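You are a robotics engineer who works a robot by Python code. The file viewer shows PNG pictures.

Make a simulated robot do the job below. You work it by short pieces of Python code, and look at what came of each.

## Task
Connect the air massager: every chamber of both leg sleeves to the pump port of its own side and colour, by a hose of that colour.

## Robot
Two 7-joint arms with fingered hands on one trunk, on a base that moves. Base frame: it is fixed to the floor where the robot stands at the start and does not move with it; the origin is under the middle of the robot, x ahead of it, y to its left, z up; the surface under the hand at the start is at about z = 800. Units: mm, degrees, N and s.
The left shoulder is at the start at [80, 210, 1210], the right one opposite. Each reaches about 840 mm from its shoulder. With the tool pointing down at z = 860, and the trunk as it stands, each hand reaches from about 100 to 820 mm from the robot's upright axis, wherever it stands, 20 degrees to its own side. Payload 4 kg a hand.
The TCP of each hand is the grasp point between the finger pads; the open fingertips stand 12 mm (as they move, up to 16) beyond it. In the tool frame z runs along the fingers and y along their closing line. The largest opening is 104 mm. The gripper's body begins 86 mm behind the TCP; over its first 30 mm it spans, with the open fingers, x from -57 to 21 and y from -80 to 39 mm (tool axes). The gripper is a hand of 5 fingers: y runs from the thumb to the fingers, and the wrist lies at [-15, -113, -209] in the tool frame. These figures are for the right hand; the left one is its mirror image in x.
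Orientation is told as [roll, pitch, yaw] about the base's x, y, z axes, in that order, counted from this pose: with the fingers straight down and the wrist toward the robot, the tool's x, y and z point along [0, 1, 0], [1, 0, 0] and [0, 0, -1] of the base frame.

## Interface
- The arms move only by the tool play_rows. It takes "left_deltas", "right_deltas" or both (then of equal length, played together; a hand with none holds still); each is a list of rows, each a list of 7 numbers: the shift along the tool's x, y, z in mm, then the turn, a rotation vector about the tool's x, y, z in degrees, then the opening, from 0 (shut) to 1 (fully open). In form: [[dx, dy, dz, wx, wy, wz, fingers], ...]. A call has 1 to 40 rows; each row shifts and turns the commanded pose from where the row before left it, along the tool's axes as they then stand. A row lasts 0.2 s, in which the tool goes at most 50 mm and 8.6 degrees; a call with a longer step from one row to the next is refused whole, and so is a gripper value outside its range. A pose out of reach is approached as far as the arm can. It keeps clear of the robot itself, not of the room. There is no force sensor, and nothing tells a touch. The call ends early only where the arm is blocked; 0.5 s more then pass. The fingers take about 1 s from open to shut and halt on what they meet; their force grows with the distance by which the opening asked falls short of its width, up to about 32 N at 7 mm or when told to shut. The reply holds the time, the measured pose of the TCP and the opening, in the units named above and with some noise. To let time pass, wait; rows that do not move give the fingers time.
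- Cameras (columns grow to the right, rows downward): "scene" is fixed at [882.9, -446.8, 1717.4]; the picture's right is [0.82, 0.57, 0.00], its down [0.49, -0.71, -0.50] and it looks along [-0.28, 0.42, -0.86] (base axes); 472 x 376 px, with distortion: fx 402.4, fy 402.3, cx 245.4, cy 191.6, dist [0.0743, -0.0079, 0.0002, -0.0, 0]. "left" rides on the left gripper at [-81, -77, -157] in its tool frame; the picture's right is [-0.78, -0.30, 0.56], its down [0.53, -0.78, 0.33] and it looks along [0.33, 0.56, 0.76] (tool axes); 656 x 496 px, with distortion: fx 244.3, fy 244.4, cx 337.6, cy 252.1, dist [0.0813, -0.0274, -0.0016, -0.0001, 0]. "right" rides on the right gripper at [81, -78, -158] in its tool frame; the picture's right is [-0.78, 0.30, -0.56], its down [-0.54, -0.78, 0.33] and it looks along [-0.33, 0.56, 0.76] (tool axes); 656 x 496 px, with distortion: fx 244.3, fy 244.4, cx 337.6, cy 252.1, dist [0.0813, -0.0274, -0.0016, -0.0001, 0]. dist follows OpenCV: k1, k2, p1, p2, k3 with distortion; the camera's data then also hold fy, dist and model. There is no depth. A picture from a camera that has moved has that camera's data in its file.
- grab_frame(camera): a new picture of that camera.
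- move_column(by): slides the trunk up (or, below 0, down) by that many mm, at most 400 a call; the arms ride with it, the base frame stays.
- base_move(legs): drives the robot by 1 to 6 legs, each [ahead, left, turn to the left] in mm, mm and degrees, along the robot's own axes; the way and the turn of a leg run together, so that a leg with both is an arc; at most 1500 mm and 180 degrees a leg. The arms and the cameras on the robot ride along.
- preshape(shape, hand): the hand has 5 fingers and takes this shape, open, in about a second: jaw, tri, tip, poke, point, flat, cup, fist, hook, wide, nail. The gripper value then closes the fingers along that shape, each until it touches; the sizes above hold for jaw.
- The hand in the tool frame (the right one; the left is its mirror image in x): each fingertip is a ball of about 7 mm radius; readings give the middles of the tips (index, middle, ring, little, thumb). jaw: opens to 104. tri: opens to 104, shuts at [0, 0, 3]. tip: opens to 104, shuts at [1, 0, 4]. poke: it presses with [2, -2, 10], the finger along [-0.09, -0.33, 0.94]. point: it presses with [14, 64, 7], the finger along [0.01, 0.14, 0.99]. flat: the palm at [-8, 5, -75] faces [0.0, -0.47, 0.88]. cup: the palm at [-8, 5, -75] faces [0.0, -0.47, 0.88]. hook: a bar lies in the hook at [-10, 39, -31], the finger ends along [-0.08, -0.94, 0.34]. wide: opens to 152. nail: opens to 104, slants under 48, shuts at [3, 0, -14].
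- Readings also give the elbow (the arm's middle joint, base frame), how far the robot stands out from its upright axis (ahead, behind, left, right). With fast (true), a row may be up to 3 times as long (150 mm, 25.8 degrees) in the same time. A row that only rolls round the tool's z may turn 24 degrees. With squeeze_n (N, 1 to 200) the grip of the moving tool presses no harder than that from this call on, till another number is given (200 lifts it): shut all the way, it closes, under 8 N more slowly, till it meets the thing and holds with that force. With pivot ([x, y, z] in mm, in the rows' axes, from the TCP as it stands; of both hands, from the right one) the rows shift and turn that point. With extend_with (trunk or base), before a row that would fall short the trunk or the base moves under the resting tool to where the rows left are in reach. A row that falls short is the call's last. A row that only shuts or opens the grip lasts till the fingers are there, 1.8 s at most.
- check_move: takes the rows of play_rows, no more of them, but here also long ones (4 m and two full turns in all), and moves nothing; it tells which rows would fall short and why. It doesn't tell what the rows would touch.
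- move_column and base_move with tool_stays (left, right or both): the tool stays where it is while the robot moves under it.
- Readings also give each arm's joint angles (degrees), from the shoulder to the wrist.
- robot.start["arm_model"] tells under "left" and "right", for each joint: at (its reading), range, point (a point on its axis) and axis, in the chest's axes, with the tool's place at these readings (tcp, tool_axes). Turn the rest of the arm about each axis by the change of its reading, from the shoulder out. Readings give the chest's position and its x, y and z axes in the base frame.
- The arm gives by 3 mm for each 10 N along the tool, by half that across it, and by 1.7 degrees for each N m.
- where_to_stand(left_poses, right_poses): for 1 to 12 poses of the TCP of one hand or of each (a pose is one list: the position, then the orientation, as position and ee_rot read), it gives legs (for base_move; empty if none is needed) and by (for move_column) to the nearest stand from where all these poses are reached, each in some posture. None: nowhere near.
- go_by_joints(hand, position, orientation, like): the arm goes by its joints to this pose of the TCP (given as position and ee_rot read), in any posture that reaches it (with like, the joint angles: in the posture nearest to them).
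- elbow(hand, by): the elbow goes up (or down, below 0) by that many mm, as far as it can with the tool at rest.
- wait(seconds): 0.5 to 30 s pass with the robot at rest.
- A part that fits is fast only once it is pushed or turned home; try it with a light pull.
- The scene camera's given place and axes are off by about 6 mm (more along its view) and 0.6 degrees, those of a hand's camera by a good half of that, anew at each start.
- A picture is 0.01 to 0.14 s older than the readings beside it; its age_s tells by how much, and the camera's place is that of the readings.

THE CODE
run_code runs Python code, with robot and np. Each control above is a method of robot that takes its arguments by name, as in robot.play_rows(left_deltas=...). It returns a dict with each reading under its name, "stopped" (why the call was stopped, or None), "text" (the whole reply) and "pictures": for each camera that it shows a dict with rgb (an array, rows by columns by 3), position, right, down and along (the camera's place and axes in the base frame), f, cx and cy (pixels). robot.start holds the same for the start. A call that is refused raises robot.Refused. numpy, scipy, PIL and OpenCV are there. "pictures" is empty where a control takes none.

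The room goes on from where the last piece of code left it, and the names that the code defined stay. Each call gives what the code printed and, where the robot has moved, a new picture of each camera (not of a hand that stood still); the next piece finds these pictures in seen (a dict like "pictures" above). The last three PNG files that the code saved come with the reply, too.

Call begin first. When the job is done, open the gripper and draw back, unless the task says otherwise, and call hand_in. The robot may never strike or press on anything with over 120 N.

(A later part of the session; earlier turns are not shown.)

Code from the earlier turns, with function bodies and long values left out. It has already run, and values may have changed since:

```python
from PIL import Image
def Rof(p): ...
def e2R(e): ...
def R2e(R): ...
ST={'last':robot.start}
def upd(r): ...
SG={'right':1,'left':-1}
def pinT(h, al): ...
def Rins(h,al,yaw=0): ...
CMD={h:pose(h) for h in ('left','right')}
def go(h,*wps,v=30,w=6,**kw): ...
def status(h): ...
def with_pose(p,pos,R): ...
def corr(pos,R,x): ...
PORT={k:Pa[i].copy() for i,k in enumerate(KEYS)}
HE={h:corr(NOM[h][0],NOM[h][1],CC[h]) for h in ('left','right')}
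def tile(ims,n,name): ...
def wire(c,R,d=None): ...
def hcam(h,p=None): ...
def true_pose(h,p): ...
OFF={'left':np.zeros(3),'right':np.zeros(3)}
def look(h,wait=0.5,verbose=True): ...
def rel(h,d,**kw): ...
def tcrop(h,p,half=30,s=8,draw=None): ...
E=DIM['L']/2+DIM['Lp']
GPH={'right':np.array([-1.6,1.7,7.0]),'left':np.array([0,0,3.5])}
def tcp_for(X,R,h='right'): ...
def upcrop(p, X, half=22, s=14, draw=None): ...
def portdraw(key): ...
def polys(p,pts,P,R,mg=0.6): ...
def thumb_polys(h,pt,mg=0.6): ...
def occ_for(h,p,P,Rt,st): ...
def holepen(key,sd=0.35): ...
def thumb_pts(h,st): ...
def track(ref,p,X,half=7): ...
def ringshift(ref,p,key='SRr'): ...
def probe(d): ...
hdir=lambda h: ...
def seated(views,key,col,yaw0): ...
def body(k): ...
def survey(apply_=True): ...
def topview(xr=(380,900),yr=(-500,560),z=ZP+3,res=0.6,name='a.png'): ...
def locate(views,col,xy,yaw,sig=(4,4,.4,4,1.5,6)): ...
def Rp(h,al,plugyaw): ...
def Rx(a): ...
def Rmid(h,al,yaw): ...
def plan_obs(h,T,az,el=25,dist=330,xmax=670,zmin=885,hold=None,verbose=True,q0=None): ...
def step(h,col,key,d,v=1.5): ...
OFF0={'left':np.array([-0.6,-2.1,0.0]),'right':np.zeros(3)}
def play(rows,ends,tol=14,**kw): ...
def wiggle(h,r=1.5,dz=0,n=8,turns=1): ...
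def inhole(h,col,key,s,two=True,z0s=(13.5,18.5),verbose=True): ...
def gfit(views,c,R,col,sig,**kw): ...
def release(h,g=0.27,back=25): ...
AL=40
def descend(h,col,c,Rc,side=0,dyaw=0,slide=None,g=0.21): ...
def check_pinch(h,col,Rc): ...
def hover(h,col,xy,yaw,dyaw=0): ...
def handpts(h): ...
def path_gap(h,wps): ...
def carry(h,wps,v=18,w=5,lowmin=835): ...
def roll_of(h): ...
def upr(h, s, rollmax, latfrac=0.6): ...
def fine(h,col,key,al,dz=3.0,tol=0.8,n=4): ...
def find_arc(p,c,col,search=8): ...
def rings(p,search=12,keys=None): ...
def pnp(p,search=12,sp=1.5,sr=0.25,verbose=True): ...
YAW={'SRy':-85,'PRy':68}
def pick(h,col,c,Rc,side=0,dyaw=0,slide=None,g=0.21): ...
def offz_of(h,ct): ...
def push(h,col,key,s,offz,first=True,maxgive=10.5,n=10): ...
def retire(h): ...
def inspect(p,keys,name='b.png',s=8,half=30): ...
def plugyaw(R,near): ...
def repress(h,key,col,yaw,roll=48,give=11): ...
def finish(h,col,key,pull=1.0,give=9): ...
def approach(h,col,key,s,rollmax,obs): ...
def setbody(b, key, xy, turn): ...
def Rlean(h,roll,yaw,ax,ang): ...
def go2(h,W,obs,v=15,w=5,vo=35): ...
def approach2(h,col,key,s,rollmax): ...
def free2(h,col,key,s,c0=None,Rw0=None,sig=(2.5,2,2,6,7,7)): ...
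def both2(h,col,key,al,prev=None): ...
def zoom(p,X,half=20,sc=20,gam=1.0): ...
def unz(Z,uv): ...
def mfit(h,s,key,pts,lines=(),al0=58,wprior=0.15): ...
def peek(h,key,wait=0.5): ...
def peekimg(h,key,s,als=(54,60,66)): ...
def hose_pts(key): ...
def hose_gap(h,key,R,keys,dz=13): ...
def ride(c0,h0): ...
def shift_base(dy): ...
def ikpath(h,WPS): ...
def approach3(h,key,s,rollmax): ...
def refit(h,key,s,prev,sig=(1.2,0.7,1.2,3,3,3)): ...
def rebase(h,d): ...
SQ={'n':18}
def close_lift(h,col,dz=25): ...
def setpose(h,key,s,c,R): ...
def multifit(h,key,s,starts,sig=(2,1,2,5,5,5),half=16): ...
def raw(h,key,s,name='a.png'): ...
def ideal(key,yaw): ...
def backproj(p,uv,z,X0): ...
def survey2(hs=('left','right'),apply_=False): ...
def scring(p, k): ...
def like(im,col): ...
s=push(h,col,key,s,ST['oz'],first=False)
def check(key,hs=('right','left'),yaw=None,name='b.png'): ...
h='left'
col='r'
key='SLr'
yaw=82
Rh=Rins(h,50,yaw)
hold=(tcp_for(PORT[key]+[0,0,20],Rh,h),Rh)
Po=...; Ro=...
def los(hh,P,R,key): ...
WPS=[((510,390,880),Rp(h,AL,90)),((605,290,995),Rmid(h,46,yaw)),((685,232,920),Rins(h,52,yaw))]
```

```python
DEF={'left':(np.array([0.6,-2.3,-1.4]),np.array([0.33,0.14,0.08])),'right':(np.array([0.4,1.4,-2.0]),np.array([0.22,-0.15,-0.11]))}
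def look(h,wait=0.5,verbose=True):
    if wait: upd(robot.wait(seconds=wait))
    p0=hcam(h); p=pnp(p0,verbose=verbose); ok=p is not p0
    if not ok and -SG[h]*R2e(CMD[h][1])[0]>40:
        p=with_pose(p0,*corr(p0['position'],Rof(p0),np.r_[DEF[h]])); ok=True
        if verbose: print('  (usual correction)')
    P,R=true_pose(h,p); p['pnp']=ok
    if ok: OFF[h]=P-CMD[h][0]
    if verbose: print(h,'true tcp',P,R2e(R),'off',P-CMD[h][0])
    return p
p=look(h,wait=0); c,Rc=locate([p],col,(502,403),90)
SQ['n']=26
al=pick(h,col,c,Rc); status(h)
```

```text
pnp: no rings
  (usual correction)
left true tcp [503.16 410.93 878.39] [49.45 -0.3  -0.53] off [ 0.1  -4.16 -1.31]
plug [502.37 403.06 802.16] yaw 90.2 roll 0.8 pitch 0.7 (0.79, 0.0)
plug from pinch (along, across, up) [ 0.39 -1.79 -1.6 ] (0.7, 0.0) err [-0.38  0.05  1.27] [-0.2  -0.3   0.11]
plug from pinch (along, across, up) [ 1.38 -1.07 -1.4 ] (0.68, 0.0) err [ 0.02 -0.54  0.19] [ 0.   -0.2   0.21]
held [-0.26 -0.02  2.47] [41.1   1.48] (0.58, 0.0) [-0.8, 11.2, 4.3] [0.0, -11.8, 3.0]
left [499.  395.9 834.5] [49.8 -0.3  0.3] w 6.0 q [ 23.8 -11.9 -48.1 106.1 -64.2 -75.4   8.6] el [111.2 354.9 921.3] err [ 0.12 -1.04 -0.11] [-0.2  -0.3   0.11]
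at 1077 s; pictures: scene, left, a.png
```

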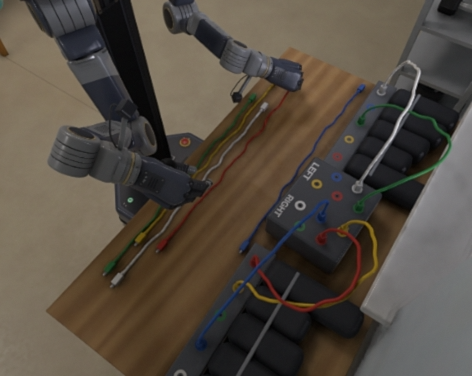

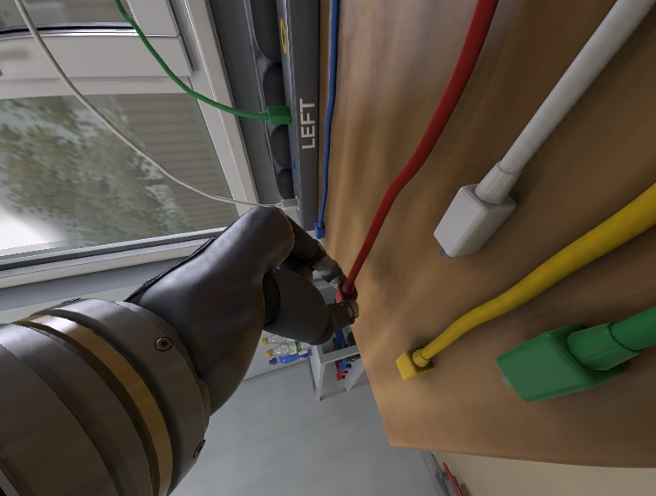

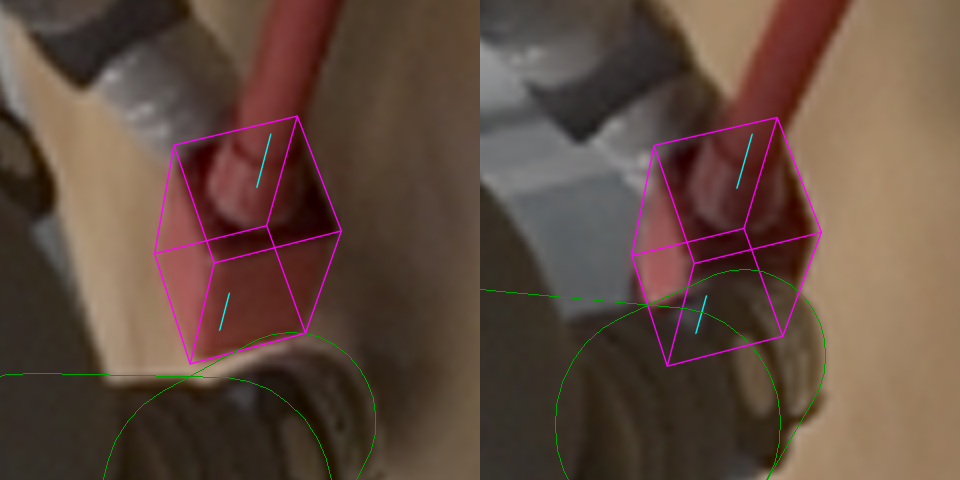

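```python
WPS[0]=(WPS[0][0],CMD[h][1])
carry(h,WPS[:2],v=24,w=7); i0=tcrop(h,hcam(h),24,10)
carry(h,WPS[2:],v=24,w=7); f=ST['last'][h+'_fingertips']; print(f[0],f[4]); i1=tcrop(h,hcam(h),24,10)
Rh=Rins(h,50,yaw); print(path_gap('right',[(Po,Ro)]))
go2(h,[(tcp_for(PORT[key]+[-3,0,44],Rh,h)-[0,-2,0],Rh)],[(Po,Ro)],v=7,vo=20)
s=peek(h,key); s=multifit(h,key,s,[(32,0),(42,0),(52,2),(64,3)],sig=(1.5,0.8,1.5,4,4,4))
X=s['cw']; tile([i0,i1]+s['imgs'][:1]+[upcrop(s['po'],X,16,15),upcrop(s['po'],X,16,15,wire(s['cw'],s['Rw'])+portdraw(key))],3,'a.png')
```

```text
path gap, low 167 855
left [601.1 284.3 995.6] [ 43.  -82.3   1. ] w 6.1 q [   5.2   15.1  -61.5   76.6 -107.6  -97.    86.6] el [249.9 398.6 916.2] err [-0.88 -2.    0.78] [-0.13 -0.3   0.01]
path gap, low 139 855
left [679.9 230.3 926. ] [-52.4   0.3  82. ] w 6.1 q [-13.7  26.6 -32.4  85.6 -45.4 -92.9 136.5] el [303.4 355.1 935.1] err [-1.71 -1.57  2.63] [-0.35 -0.35  0.  ]
[-0.8, 11.2, 4.3] [0.0, -11.8, 3.0]
(117, 949)
pinch-port [-4.29  0.44 45.48] give [0.39 1.69 1.47] index [-0.8, 11.2, 4.3] thumb [1.3, -11.7, 2.3] e [-50.36   0.04  82.16]
free fit: centre [-2.77  0.62 46.97] axis [ 0.35 -0.01 -0.94] tip [ 5.06  0.5  25.66] in hand [-1.49  0.99  4.89] [30.3   2.43] (0.35, 4.1)
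free fit: centre [-6.71  0.96 43.77] axis [ 0.08  0.08 -0.99] tip [-4.98  2.72 21.2 ] in hand [3.49 0.79 3.89] [46.6   5.04] (0.37, 0.0)
free fit: centre [-6.54  1.42 44.  ] axis [-0.1   0.04 -0.99] tip [-8.71  2.33 21.43] in hand [3.24 1.27 3.82] [56.11  1.57] (0.4, 0.0)
free fit: centre [-6.89  1.39 44.21] axis [-0.17  0.07 -0.98] tip [-10.83   2.94  21.91] in hand [3.3  1.19 3.43] [60.81  2.57] (0.4, 0.0)
best tip [-10.83   2.94  21.91] al 60.810411974708465 [0.428, 0.419, 0.402, 0.363]
at 1091 s; pictures: scene, right, left, a.png
```

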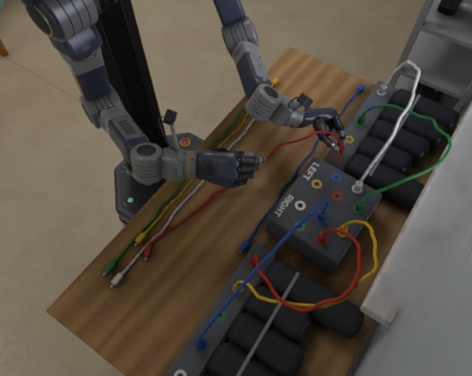

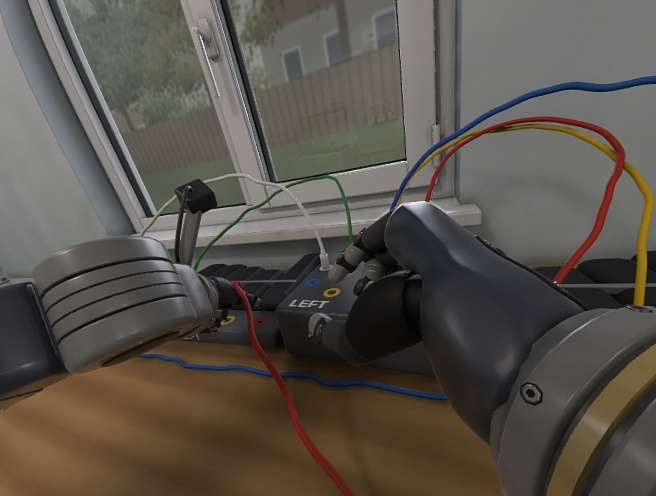

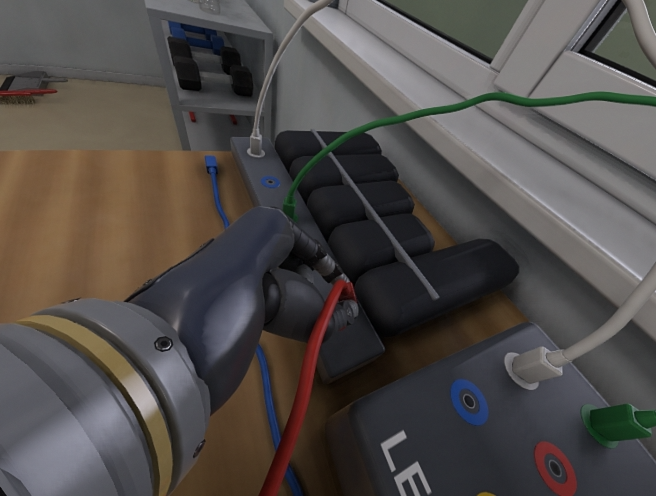

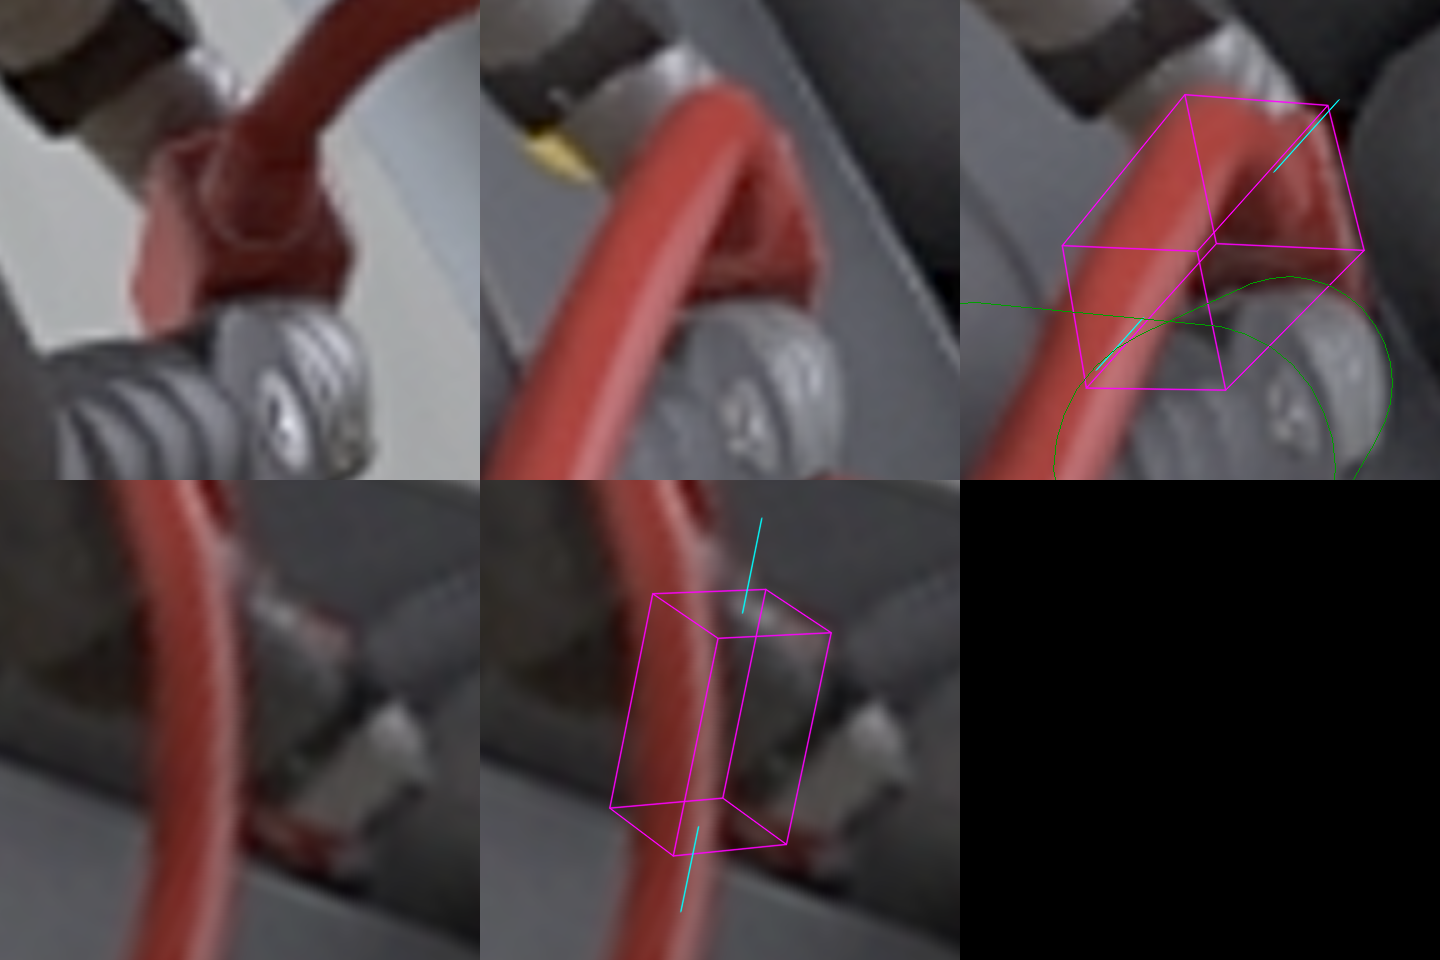

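```python
s=multifit(h,key,s,[(10,0),(18,0),(25,0)],sig=(1.5,0.8,1.5,4,4,4))
Rh=Rins(h,30,68); tipt=GPH[h]+np.array([-0.3,0,2.4])+E*pinT(h,19)
go(h,(PORT[key]+[0,0,9]-Rh@tipt-OFF[h],Rh),v=10,w=6)
s=peek(h,key); s=multifit(h,key,s,[(10,0),(18,0),(26,0),(34,0)],sig=(1.5,0.8,1.5,4,4,4))
```

```text
free fit: centre [-4.35  0.62 46.61] axis [ 0.64 -0.04 -0.77] tip [10.12 -0.22 29.13] in hand [-0.22  0.77  3.92] [10.78  2.92] (0.36, 0.0)
free fit: centre [-2.51 -0.08 46.57] axis [ 0.48  0.01 -0.88] tip [ 8.35  0.23 26.64] in hand [-1.41  0.33  5.42] [22.1   4.54] (0.38, 0.1)
free fit: centre [-2.1   0.4  47.03] axis [ 0.43  0.01 -0.9 ] tip [ 7.65  0.55 26.53] in hand [-1.98  0.86  5.39] [25.17  3.77] (0.37, 0.0)
best tip [ 8.35  0.23 26.64] al 22.101344697987614 [0.414, 0.386, 0.366]
pinch-port [-4.47  1.3  33.41] give [1.25 0.82 1.66] index [-0.8, 11.2, 4.3] thumb [1.3, -11.7, 2.3] e [-30.41  -0.19  67.78]
free fit: centre [-2.17 -1.06 35.04] axis [ 0.26  0.04 -0.96] tip [ 3.77 -0.24 13.15] in hand [-2.84 -0.71  4.82] [17.08  7.43] (0.35, 7.3)
free fit: centre [-2.86 -0.1  34.1 ] axis [ 0.21  0.05 -0.98] tip [ 1.91  1.07 11.93] in hand [-1.49 -0.08  5.13] [20.24  7.11] (0.38, 4.3)
free fit: centre [-4.16  0.22 31.11] axis [ 0.08  0.01 -1.  ] tip [-2.23  0.45  8.49] in hand [ 1.16 -0.28  7.04] [26.12  2.19] (0.35, 3.5)
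free fit: centre [-3.28 -0.34 31.19] axis [-0.02  0.06 -1.  ] tip [-3.65  0.94  8.53] in hand [ 0.23 -0.48  7.48] [32.5   2.45] (0.36, 0.0)
best tip [ 1.91  1.07 11.93] al 20.236463503480586 [0.411, 0.411, 0.379, 0.369]
at 1096 s; pictures: scene, left, a.png
```

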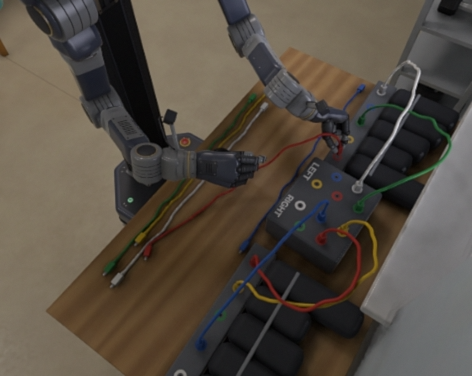

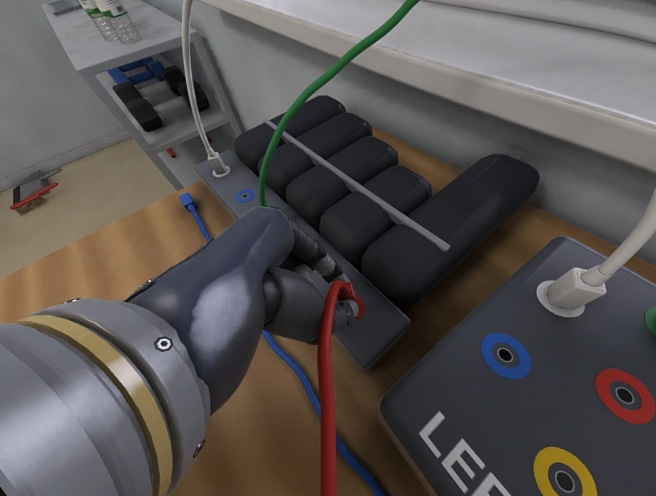

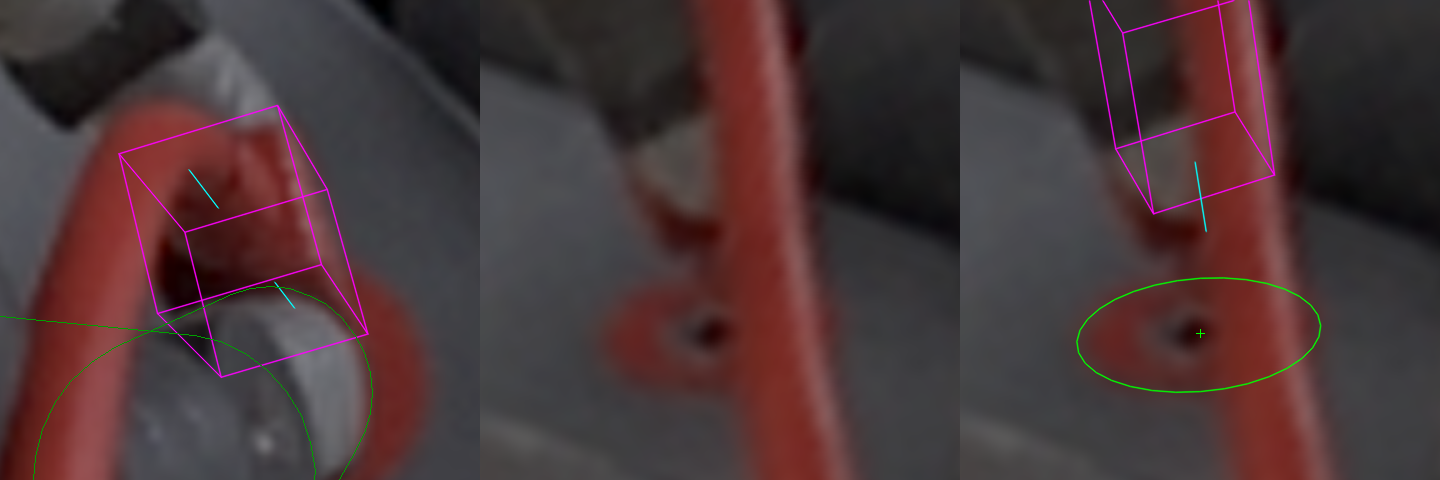

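```python
W=[(CMD['right'][0]+[-36,26,-8],CMD['right'][1])]; g=path_gap('right',W); print(g); assert g[0]>30
go('right',*W,v=25)
s=peek(h,key); s=multifit(h,key,s,[(14,0),(22,0),(30,0)],sig=(1.5,0.8,1.5,4,4,4))
```

```text
(79, 941)
pinch-port [-4.01  1.79 33.29] give [1.71 1.31 1.54] index [-0.8, 11.2, 4.3] thumb [1.3, -11.7, 2.3] e [-30.43  -0.19  67.8 ]
free fit: centre [-2.27  1.43 34.31] axis [ 0.2   0.02 -0.98] tip [ 2.19  1.81 12.06] in hand [-1.42  0.93  4.7 ] [20.26  4.98] (0.36, 0.0)
free fit: centre [-3.22  1.17 31.02] axis [ 0.12  0.04 -0.99] tip [-0.61  2.15  8.49] in hand [0.92 0.32 7.15] [25.23  4.59] (0.34, 0.0)
free fit: centre [-3.3   0.71 31.8 ] axis [-0.02 -0.03 -1.  ] tip [-3.86  0.14  9.12] in hand [ 0.43 -0.13  6.52] [31.18 -2.07] (0.35, 0.0)
best tip [ 2.19  1.81 12.06] al 20.260663822948935 [0.392, 0.372, 0.368]
at 1097 s; pictures: scene, right, a.png
```

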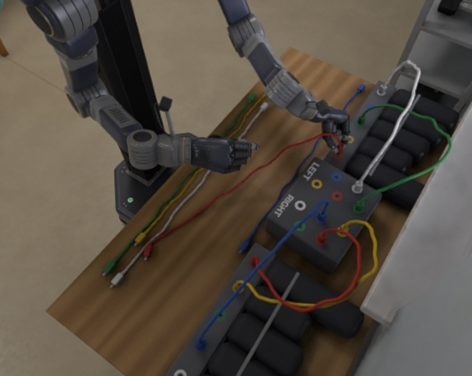

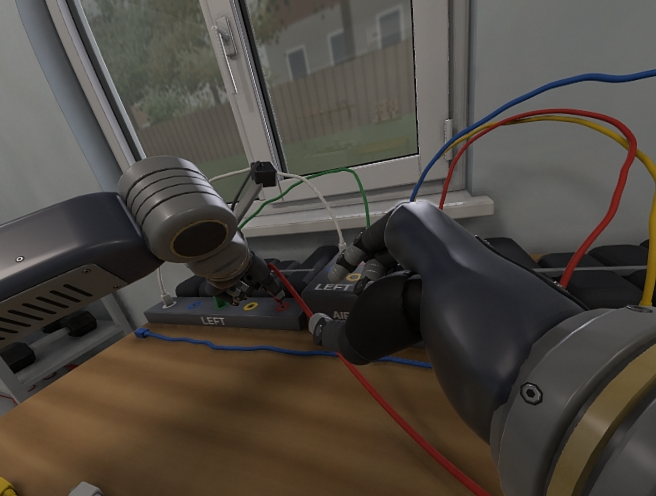

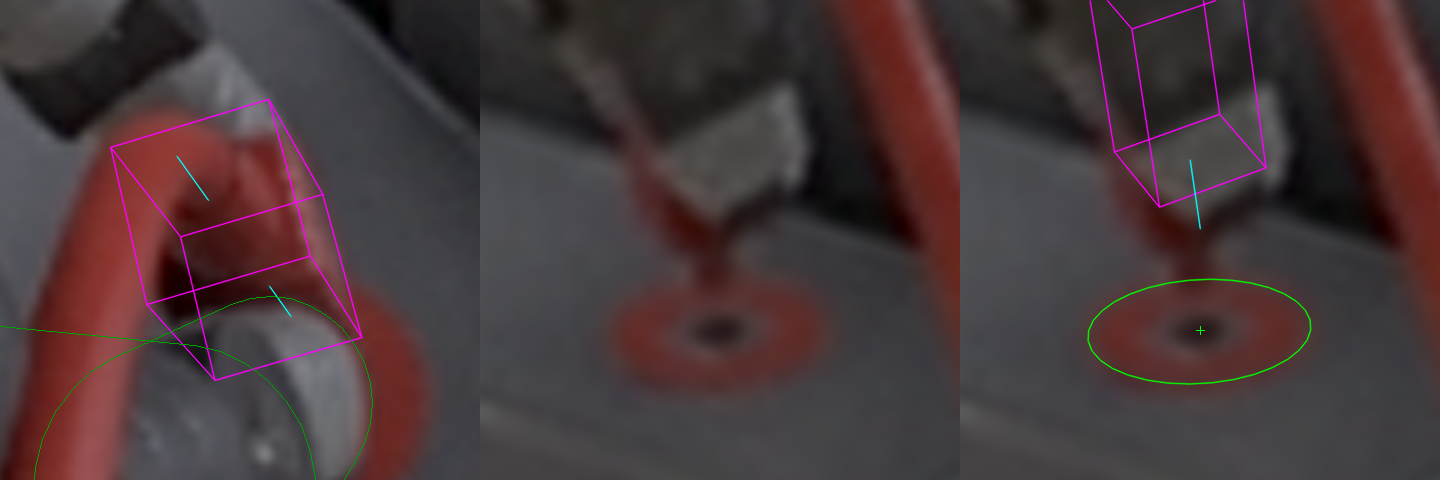

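```python
X=s['P']+s['Rt']@GPH[h]
za,Za=zoom(s['p'],X,20,20); zb,Zb=zoom(s['po'],X-[0,0,12],16,25,gam=0.9)
Image.fromarray(np.hstack([za,zb])).save('a.png')
```

```text
at 1097 s; pictures: a.png
```

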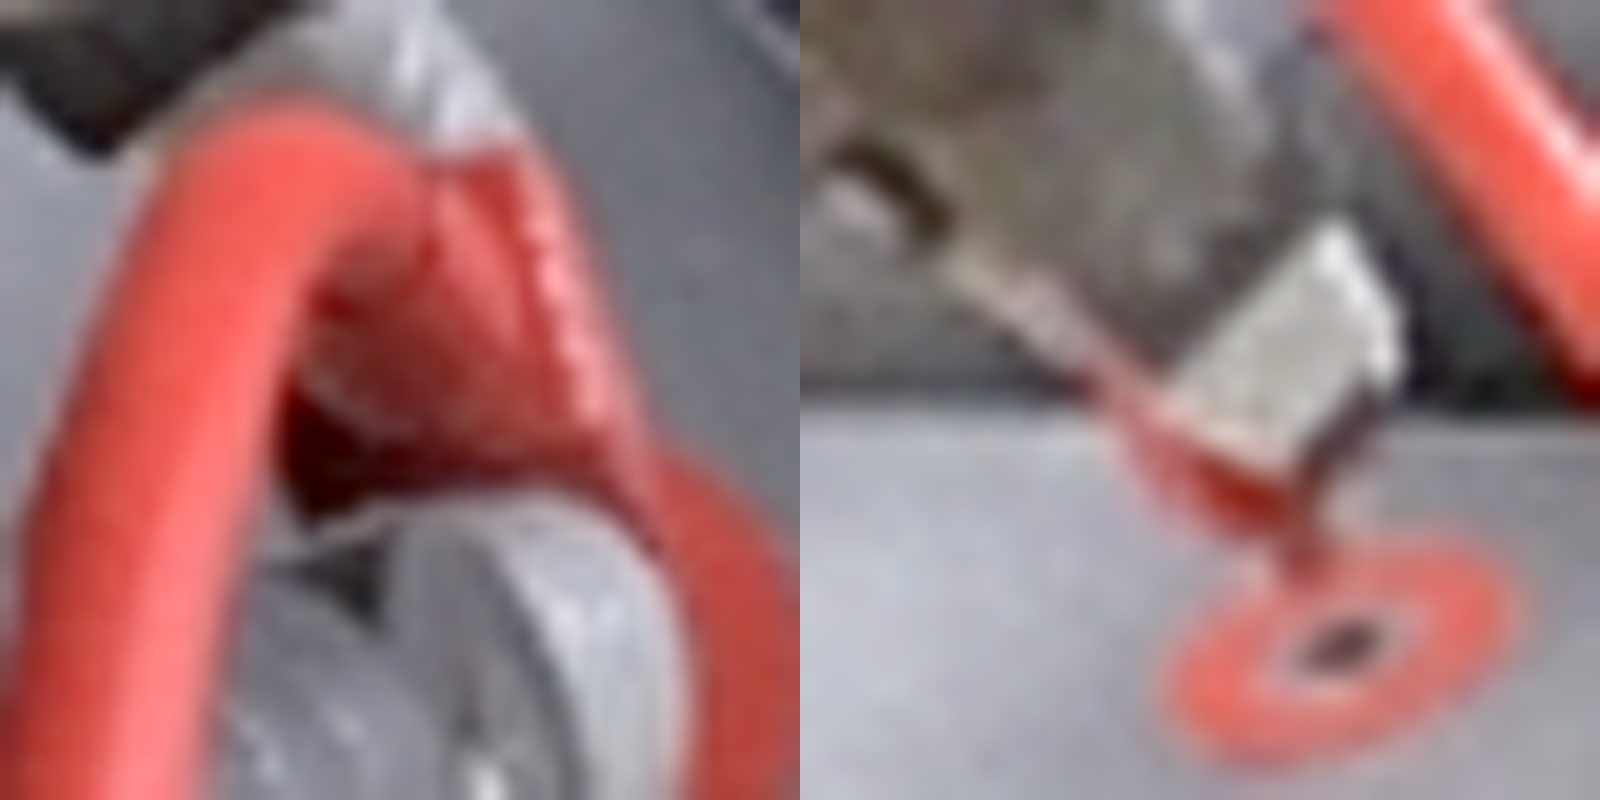

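```python
p,po=s['p'],s['po']
s=mfit(h,s,key,[(p,Za,(-12.5,6.3,6.3),(522,150)),(p,Za,(-12.5,-6.3,6.3),(615,452)),(p,Za,(-12.5,-6.3,-6.3),(280,495)),
   (po,Zb,(21.5,0,0),(515,592)),(po,Zb,(12.5,-6.2,-6.2),(405,535))],
   [(p,Za,(-12.5,-6.2,6.2),(12.5,-6.2,6.2),(655,535)),(po,Zb,(-12.5,6.2,-6.2),(12.5,6.2,-6.2),(305,410))],al0=20)
tile(s['imgs'],3,'a.png')
```

```text
manual fit: centre [-3.16  0.62 28.65] axis [ 0.02 -0.04 -1.  ] tip [-2.65 -0.21  5.97] in hand [ 1.89 -0.17  9.32] [28.46 -1.65] res [ 1.3 -0.2 -0.9 -2.1  0.8  0.9 -1.2 -0.8  1.8  0.7 -4.1  0.7]
at 1097 s; pictures: a.png
```

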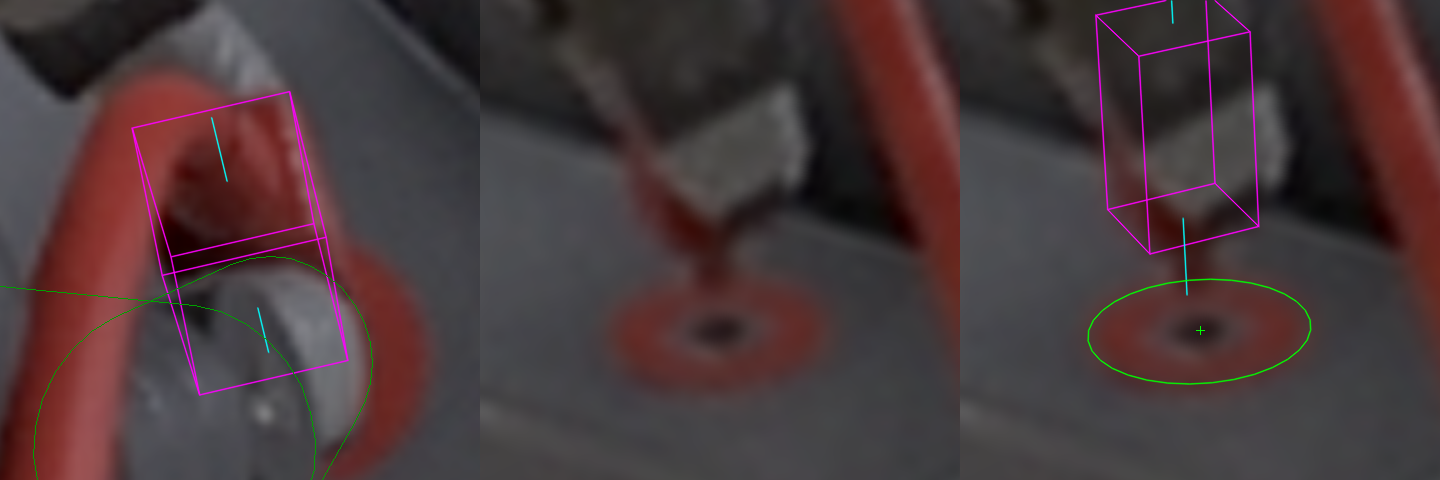

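```python
OFF0[h]=s['P']-CMD[h][0]; prev=s; ST['oz']=-4.0
X=PORT[key]+[0,0,10]
rel(h,[1.3,0.3,-4.5],v=3); s=peek(h,key); i1=[tcrop(h,s['p'],24,10),upcrop(s['po'],X,16,15)]
tile(i1,2,'a.png')
```

```text
pinch-port [-2.85  2.93 28.64] give [-0.13  0.84 -0.14] index [-0.8, 11.2, 4.3] thumb [1.3, -11.7, 2.3] e [-30.35  -0.17  67.8 ]
at 1098 s; pictures: scene, left, a.png
```

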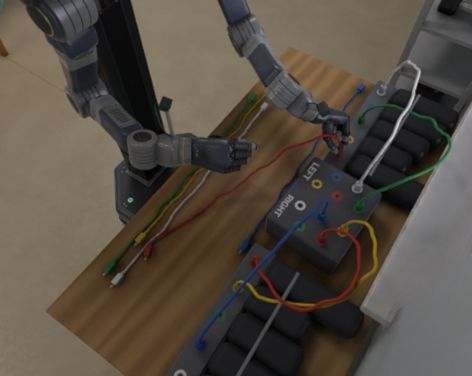

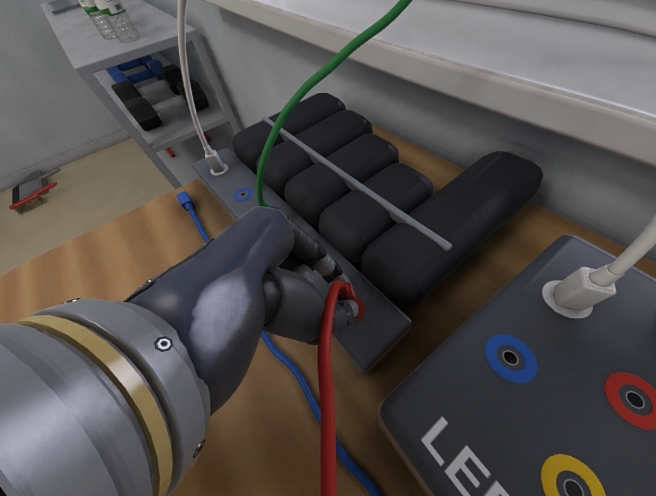

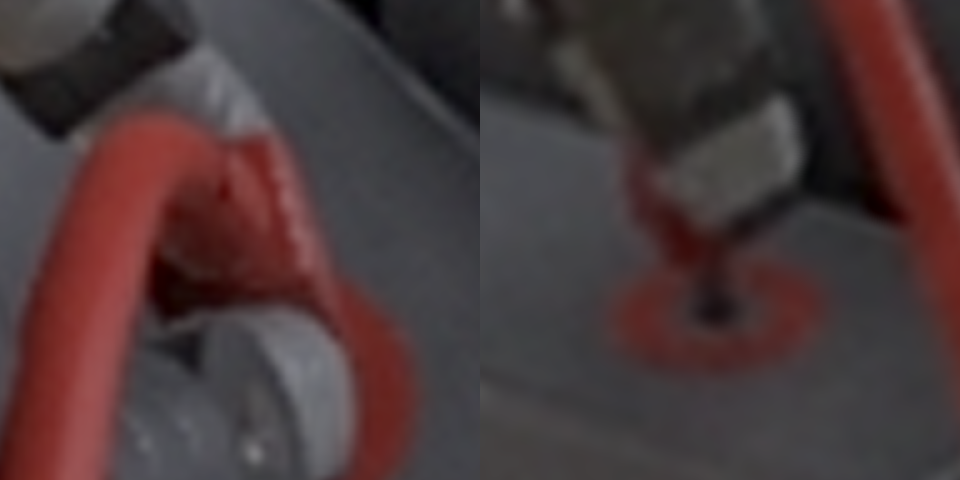

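```python
rel(h,[0,-0.4,-5.0],v=2.5); s=peek(h,key); i1=[tcrop(h,s['p'],24,10),upcrop(s['po'],X,16,15)]
gv=(s['P']-CMD[h][0]-OFF0[h])[2]
if gv<1.5:
    rel(h,[0,0,-3.0],v=2.5); s=peek(h,key); i1+=[tcrop(h,s['p'],24,10),upcrop(s['po'],X,16,15)]
tile(i1,4,'a.png')
```

```text
pinch-port [-3.21  0.23 25.42] give [-0.51 -1.45  1.63] index [-1.4, 10.2, 5.2] thumb [1.9, -11.8, 2.4] e [-30.57  -0.18  67.69]
at 1100 s; pictures: scene, left, a.png
```

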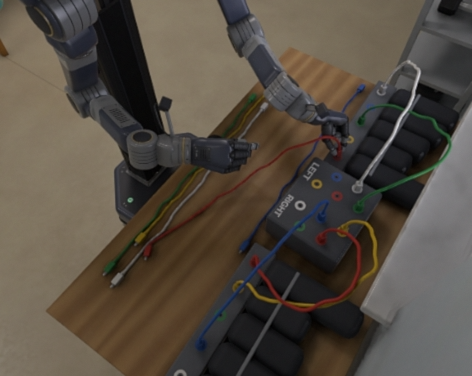

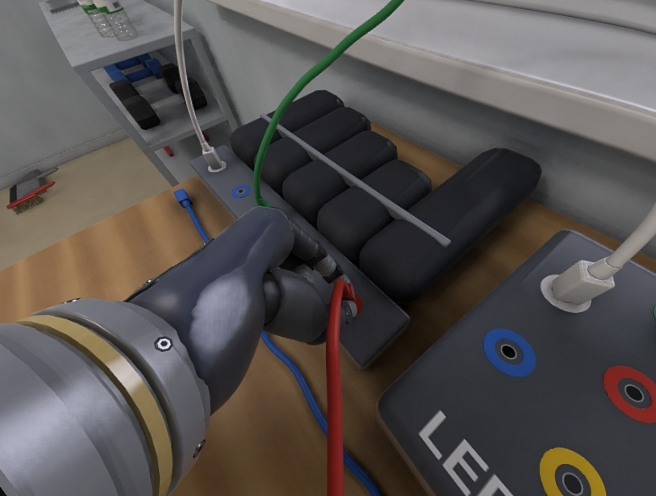

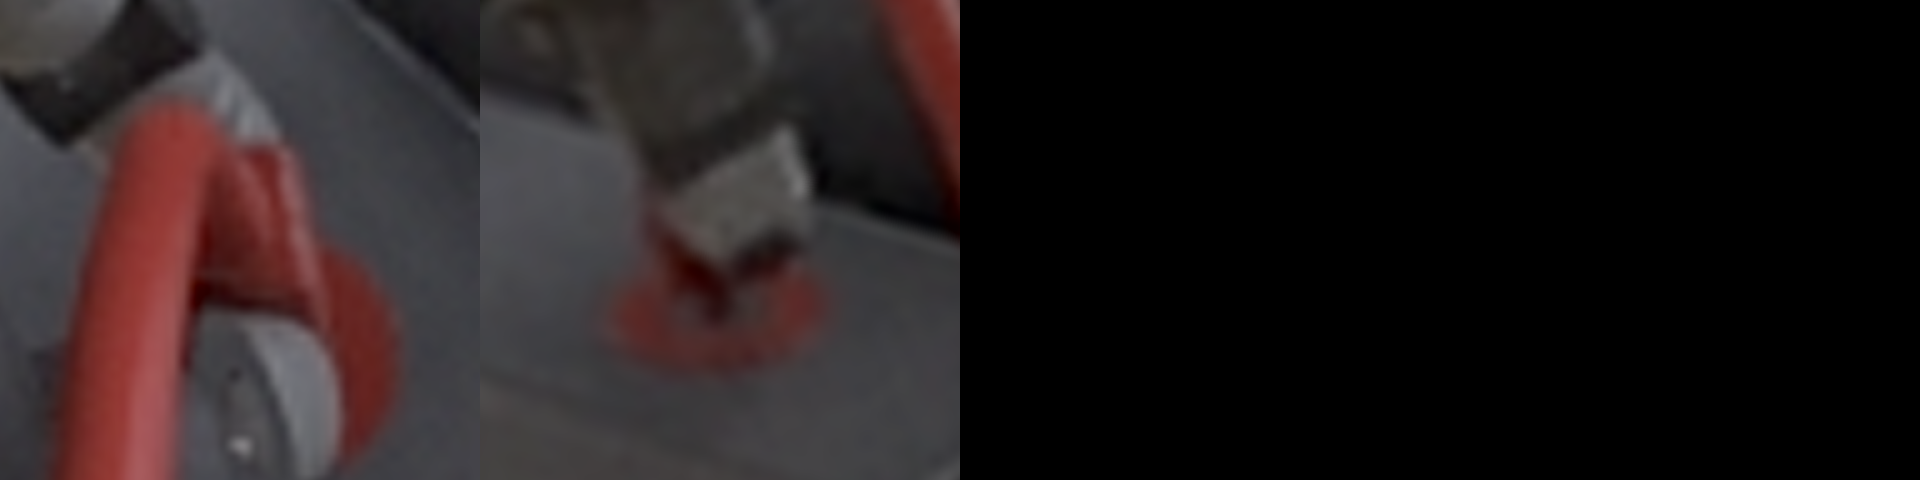

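```python
s=step(h,col,key,[0.8,0.4,-3.0],v=2); f=ST['last'][h+'_fingertips']; print(f[0],f[4],s['hR'][:,0]); tile(s['himgs'],3,'a.png')
```

```text
in hole: gap 6.4 centre [-0.54  0.19] in hand [ 1.38  1.13 10.26] cands [(0.391, 6.4), (0.382, 5.4)]
   pinch-port [-2.76  0.5  24.03] give [-0.87 -1.58  3.23]
[-0.6, 10.2, 4.5] [1.9, -11.8, 2.4] [ 0.02 -0.01 -1.  ]
at 1101 s; pictures: scene, a.png
```

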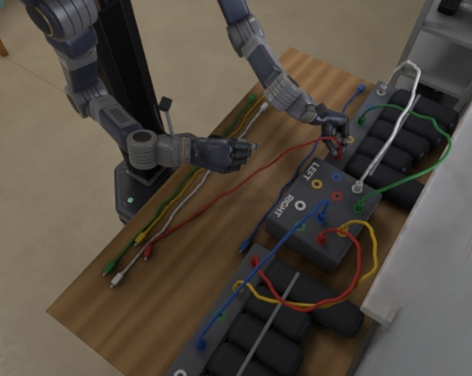

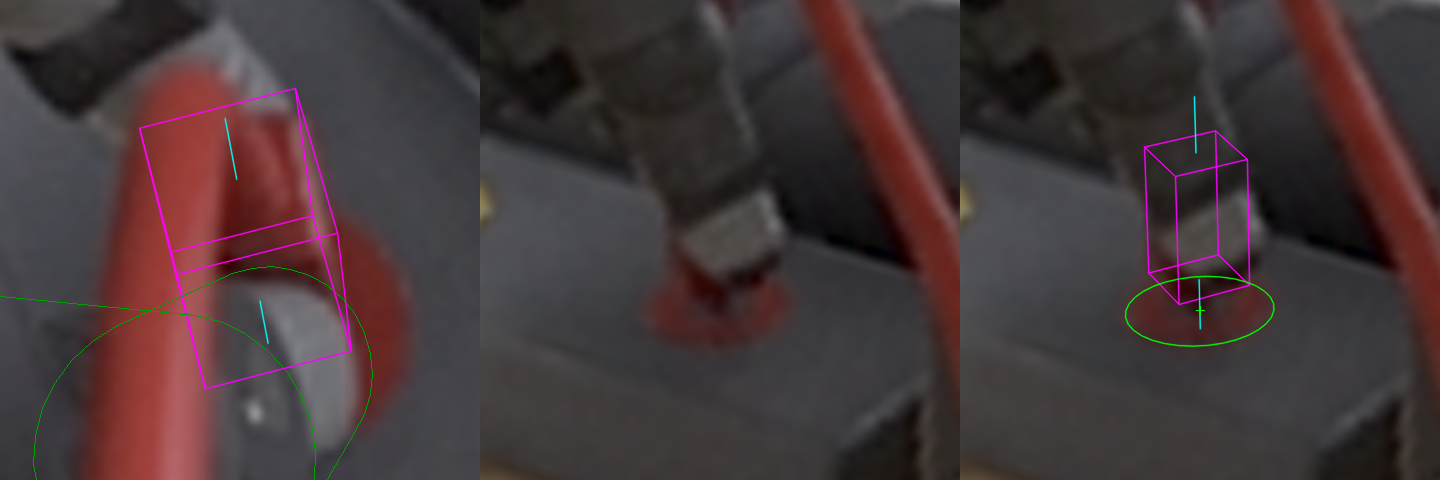

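```python
ST['oz']=-4.7
s=step(h,col,key,[0.6,0.5,-3.5],v=2)
s=push(h,col,key,s,ST['oz'],first=False,n=6); status(h)
```

```text
in hole: gap 5.6 centre [-0.29 -0.22] in hand [ 0.49 -0.91  9.38] cands [(0.405, 5.6), (0.404, 5.3)]
   pinch-port [-2.01  2.11 22.12] give [-0.71 -0.45  4.82]
in hole: gap 5.3 centre [-0.44 -0.27] in hand [ 0.79 -0.77  9.53] cands [(0.41, 5.3), (0.409, 5.0)]
   pinch-port [-2.06  1.86 22.08] give [-0.98 -0.86  5.78]
   depth by hand: gap 4.9
in hole: gap 3.5 centre [1.08 0.7 ] in hand [ 1.03  0.36 10.18] cands [(0.41, 3.5), (0.409, 4.0)]
   pinch-port [-1.11  1.84 20.91] give [-0.34 -1.07  8.11]
   depth by hand: gap 3.7
in hole: gap 3.7 centre [-1.01 -1.05] in hand [-0.01 -1.26  6.96] cands [(0.393, 3.7), (0.381, -1.7)]
   pinch-port [-1.86  1.31 17.84] give [-0.33 -1.1   7.43]
   depth by hand: gap 0.6
in hole: gap -1.3 centre [-0.14 -0.18] in hand [ 2.13 -0.11 11.18] cands [(0.39, -1.3), (0.35, 4.1)]
   pinch-port [-1.76  1.24 17.52] give [-0.25 -1.17 10.16]
   depth by hand: gap 0.3
HOME
left [730.7 226.4 848. ] [-31.1  -0.2  67.5] w 4.2 q [-10.3  35.9 -30.   66.6 -27.  -82.  115.8] el [346.3 351.2 956.8] err [ 0.35 -2.95 12.01] [-0.23 -1.09 -0.5 ]
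at 1107 s; pictures: scene, left, a.png
```

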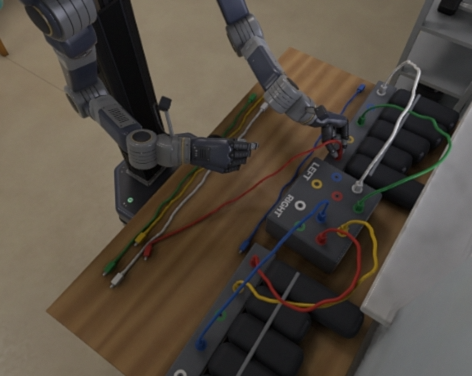

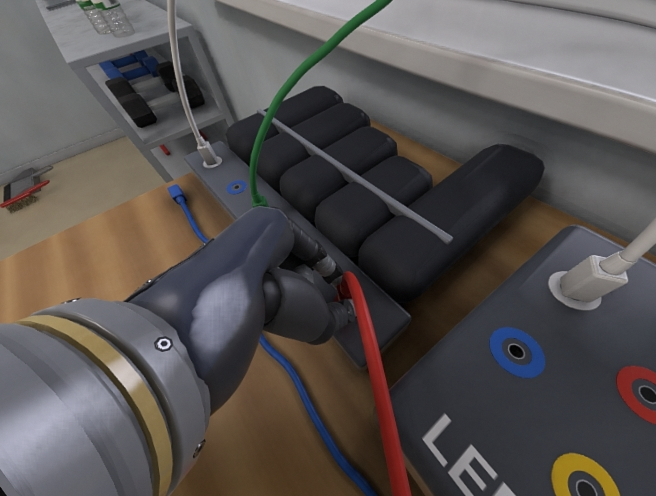

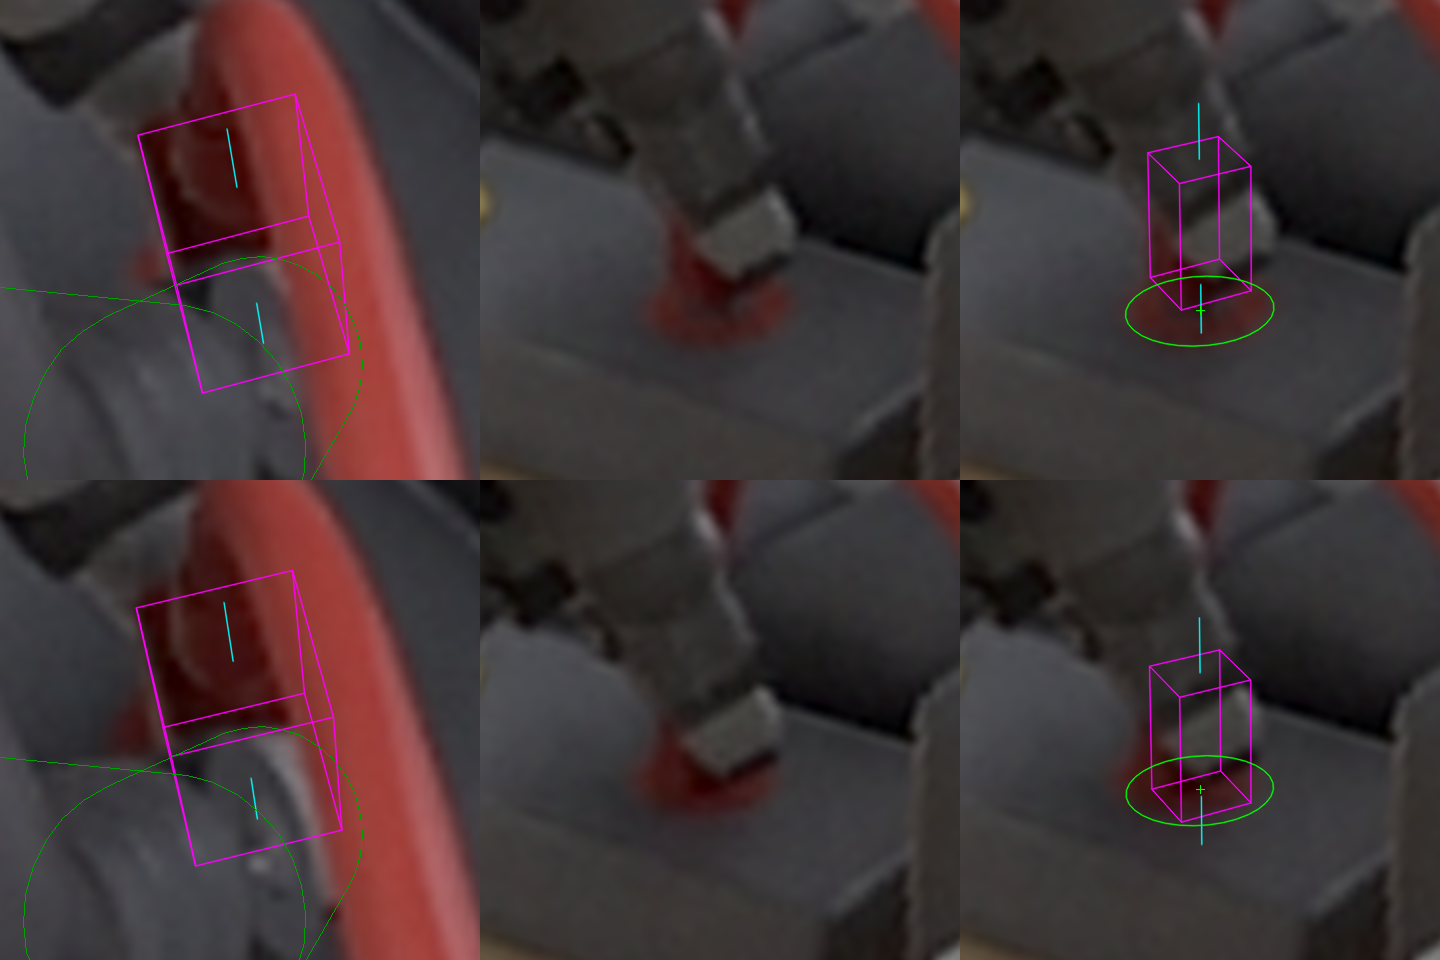

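```python
finish(h,col,key); status(h); check(key)
```

```text
press 17.6/10.3  pull 18.8/-0.7  press 17.6/9.0 (pinch height/give)
pnp left PLb PLy SLy SLb PLw~ SLr~ SLg~ SLw~ shift [-0.82 -0.61 -0.47] rot [-0.05 -0.09 -0.1 ] rms 0.21
left true tcp [664.66 255.31 906.64] [-30.34  -0.04  67.79] off [-0.79 -0.26  2.41]
pnp right SLr~ SLy~ shift [-0.   -0.54 -0.44] rot [-0.06  0.12  0.01] rms 0.11
right true tcp [564.7   42.46 958.92] [ 58.13 -28.16  -7.61] off [-0.75  0.92  0.1 ]
SLr gap 0.8 centre [ 0.72 -0.01] axis [-0.06  0.   -1.  ] score 0.41
left [664.8 255.4 906.6] [-30.4   0.1  67.8] w 28.0 q [ -5.2  28.1 -31.7  91.2 -28.8 -96.2 105.8] el [314.3 372.8 936.4] err [-0.65 -0.17  2.37] [-0.24 -0.33 -0.2 ]
at 1117 s; pictures: scene, left, b.png
```

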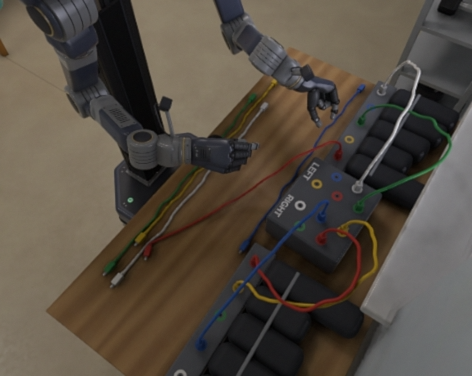

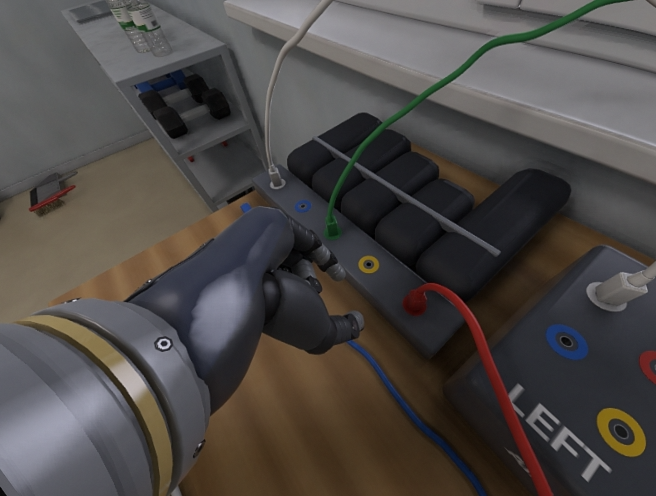

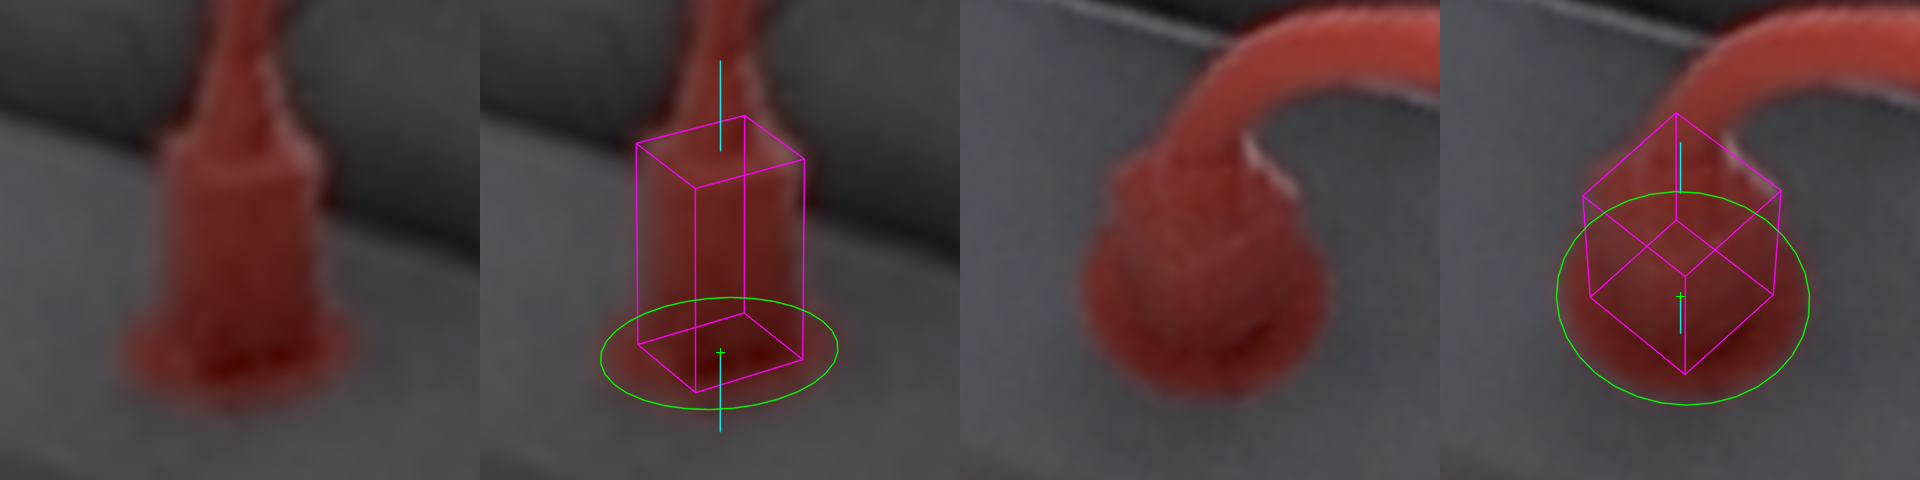

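```python
W=[([600,330,1000],Rins('left',35,40)),([550,400,1040],Rins('left',35,10))]; print(path_gap('left',W)); go('left',*W,v=30)
W=[([540,-60,1030],Rins('right',35,-5))]; print(path_gap('right',W)); go('right',*W,v=30)
survey2(); p=topview()
```

```text
(141, 949)
(342, 941)
left ['PLb', 'PLy', 'PRg', 'PRw'] SLy(0.8,-0.2) SLr~(0.7,0.1) SLg~(0.5,-0.4)
right ['PLr', 'PLb', 'PLy', 'PRg', 'PRw', 'PRy', 'PRr', 'PRb'] SLy(0.8,-0.6) SLb(0.6,-0.9)
at 1122 s; pictures: scene, right, left, a.png
```

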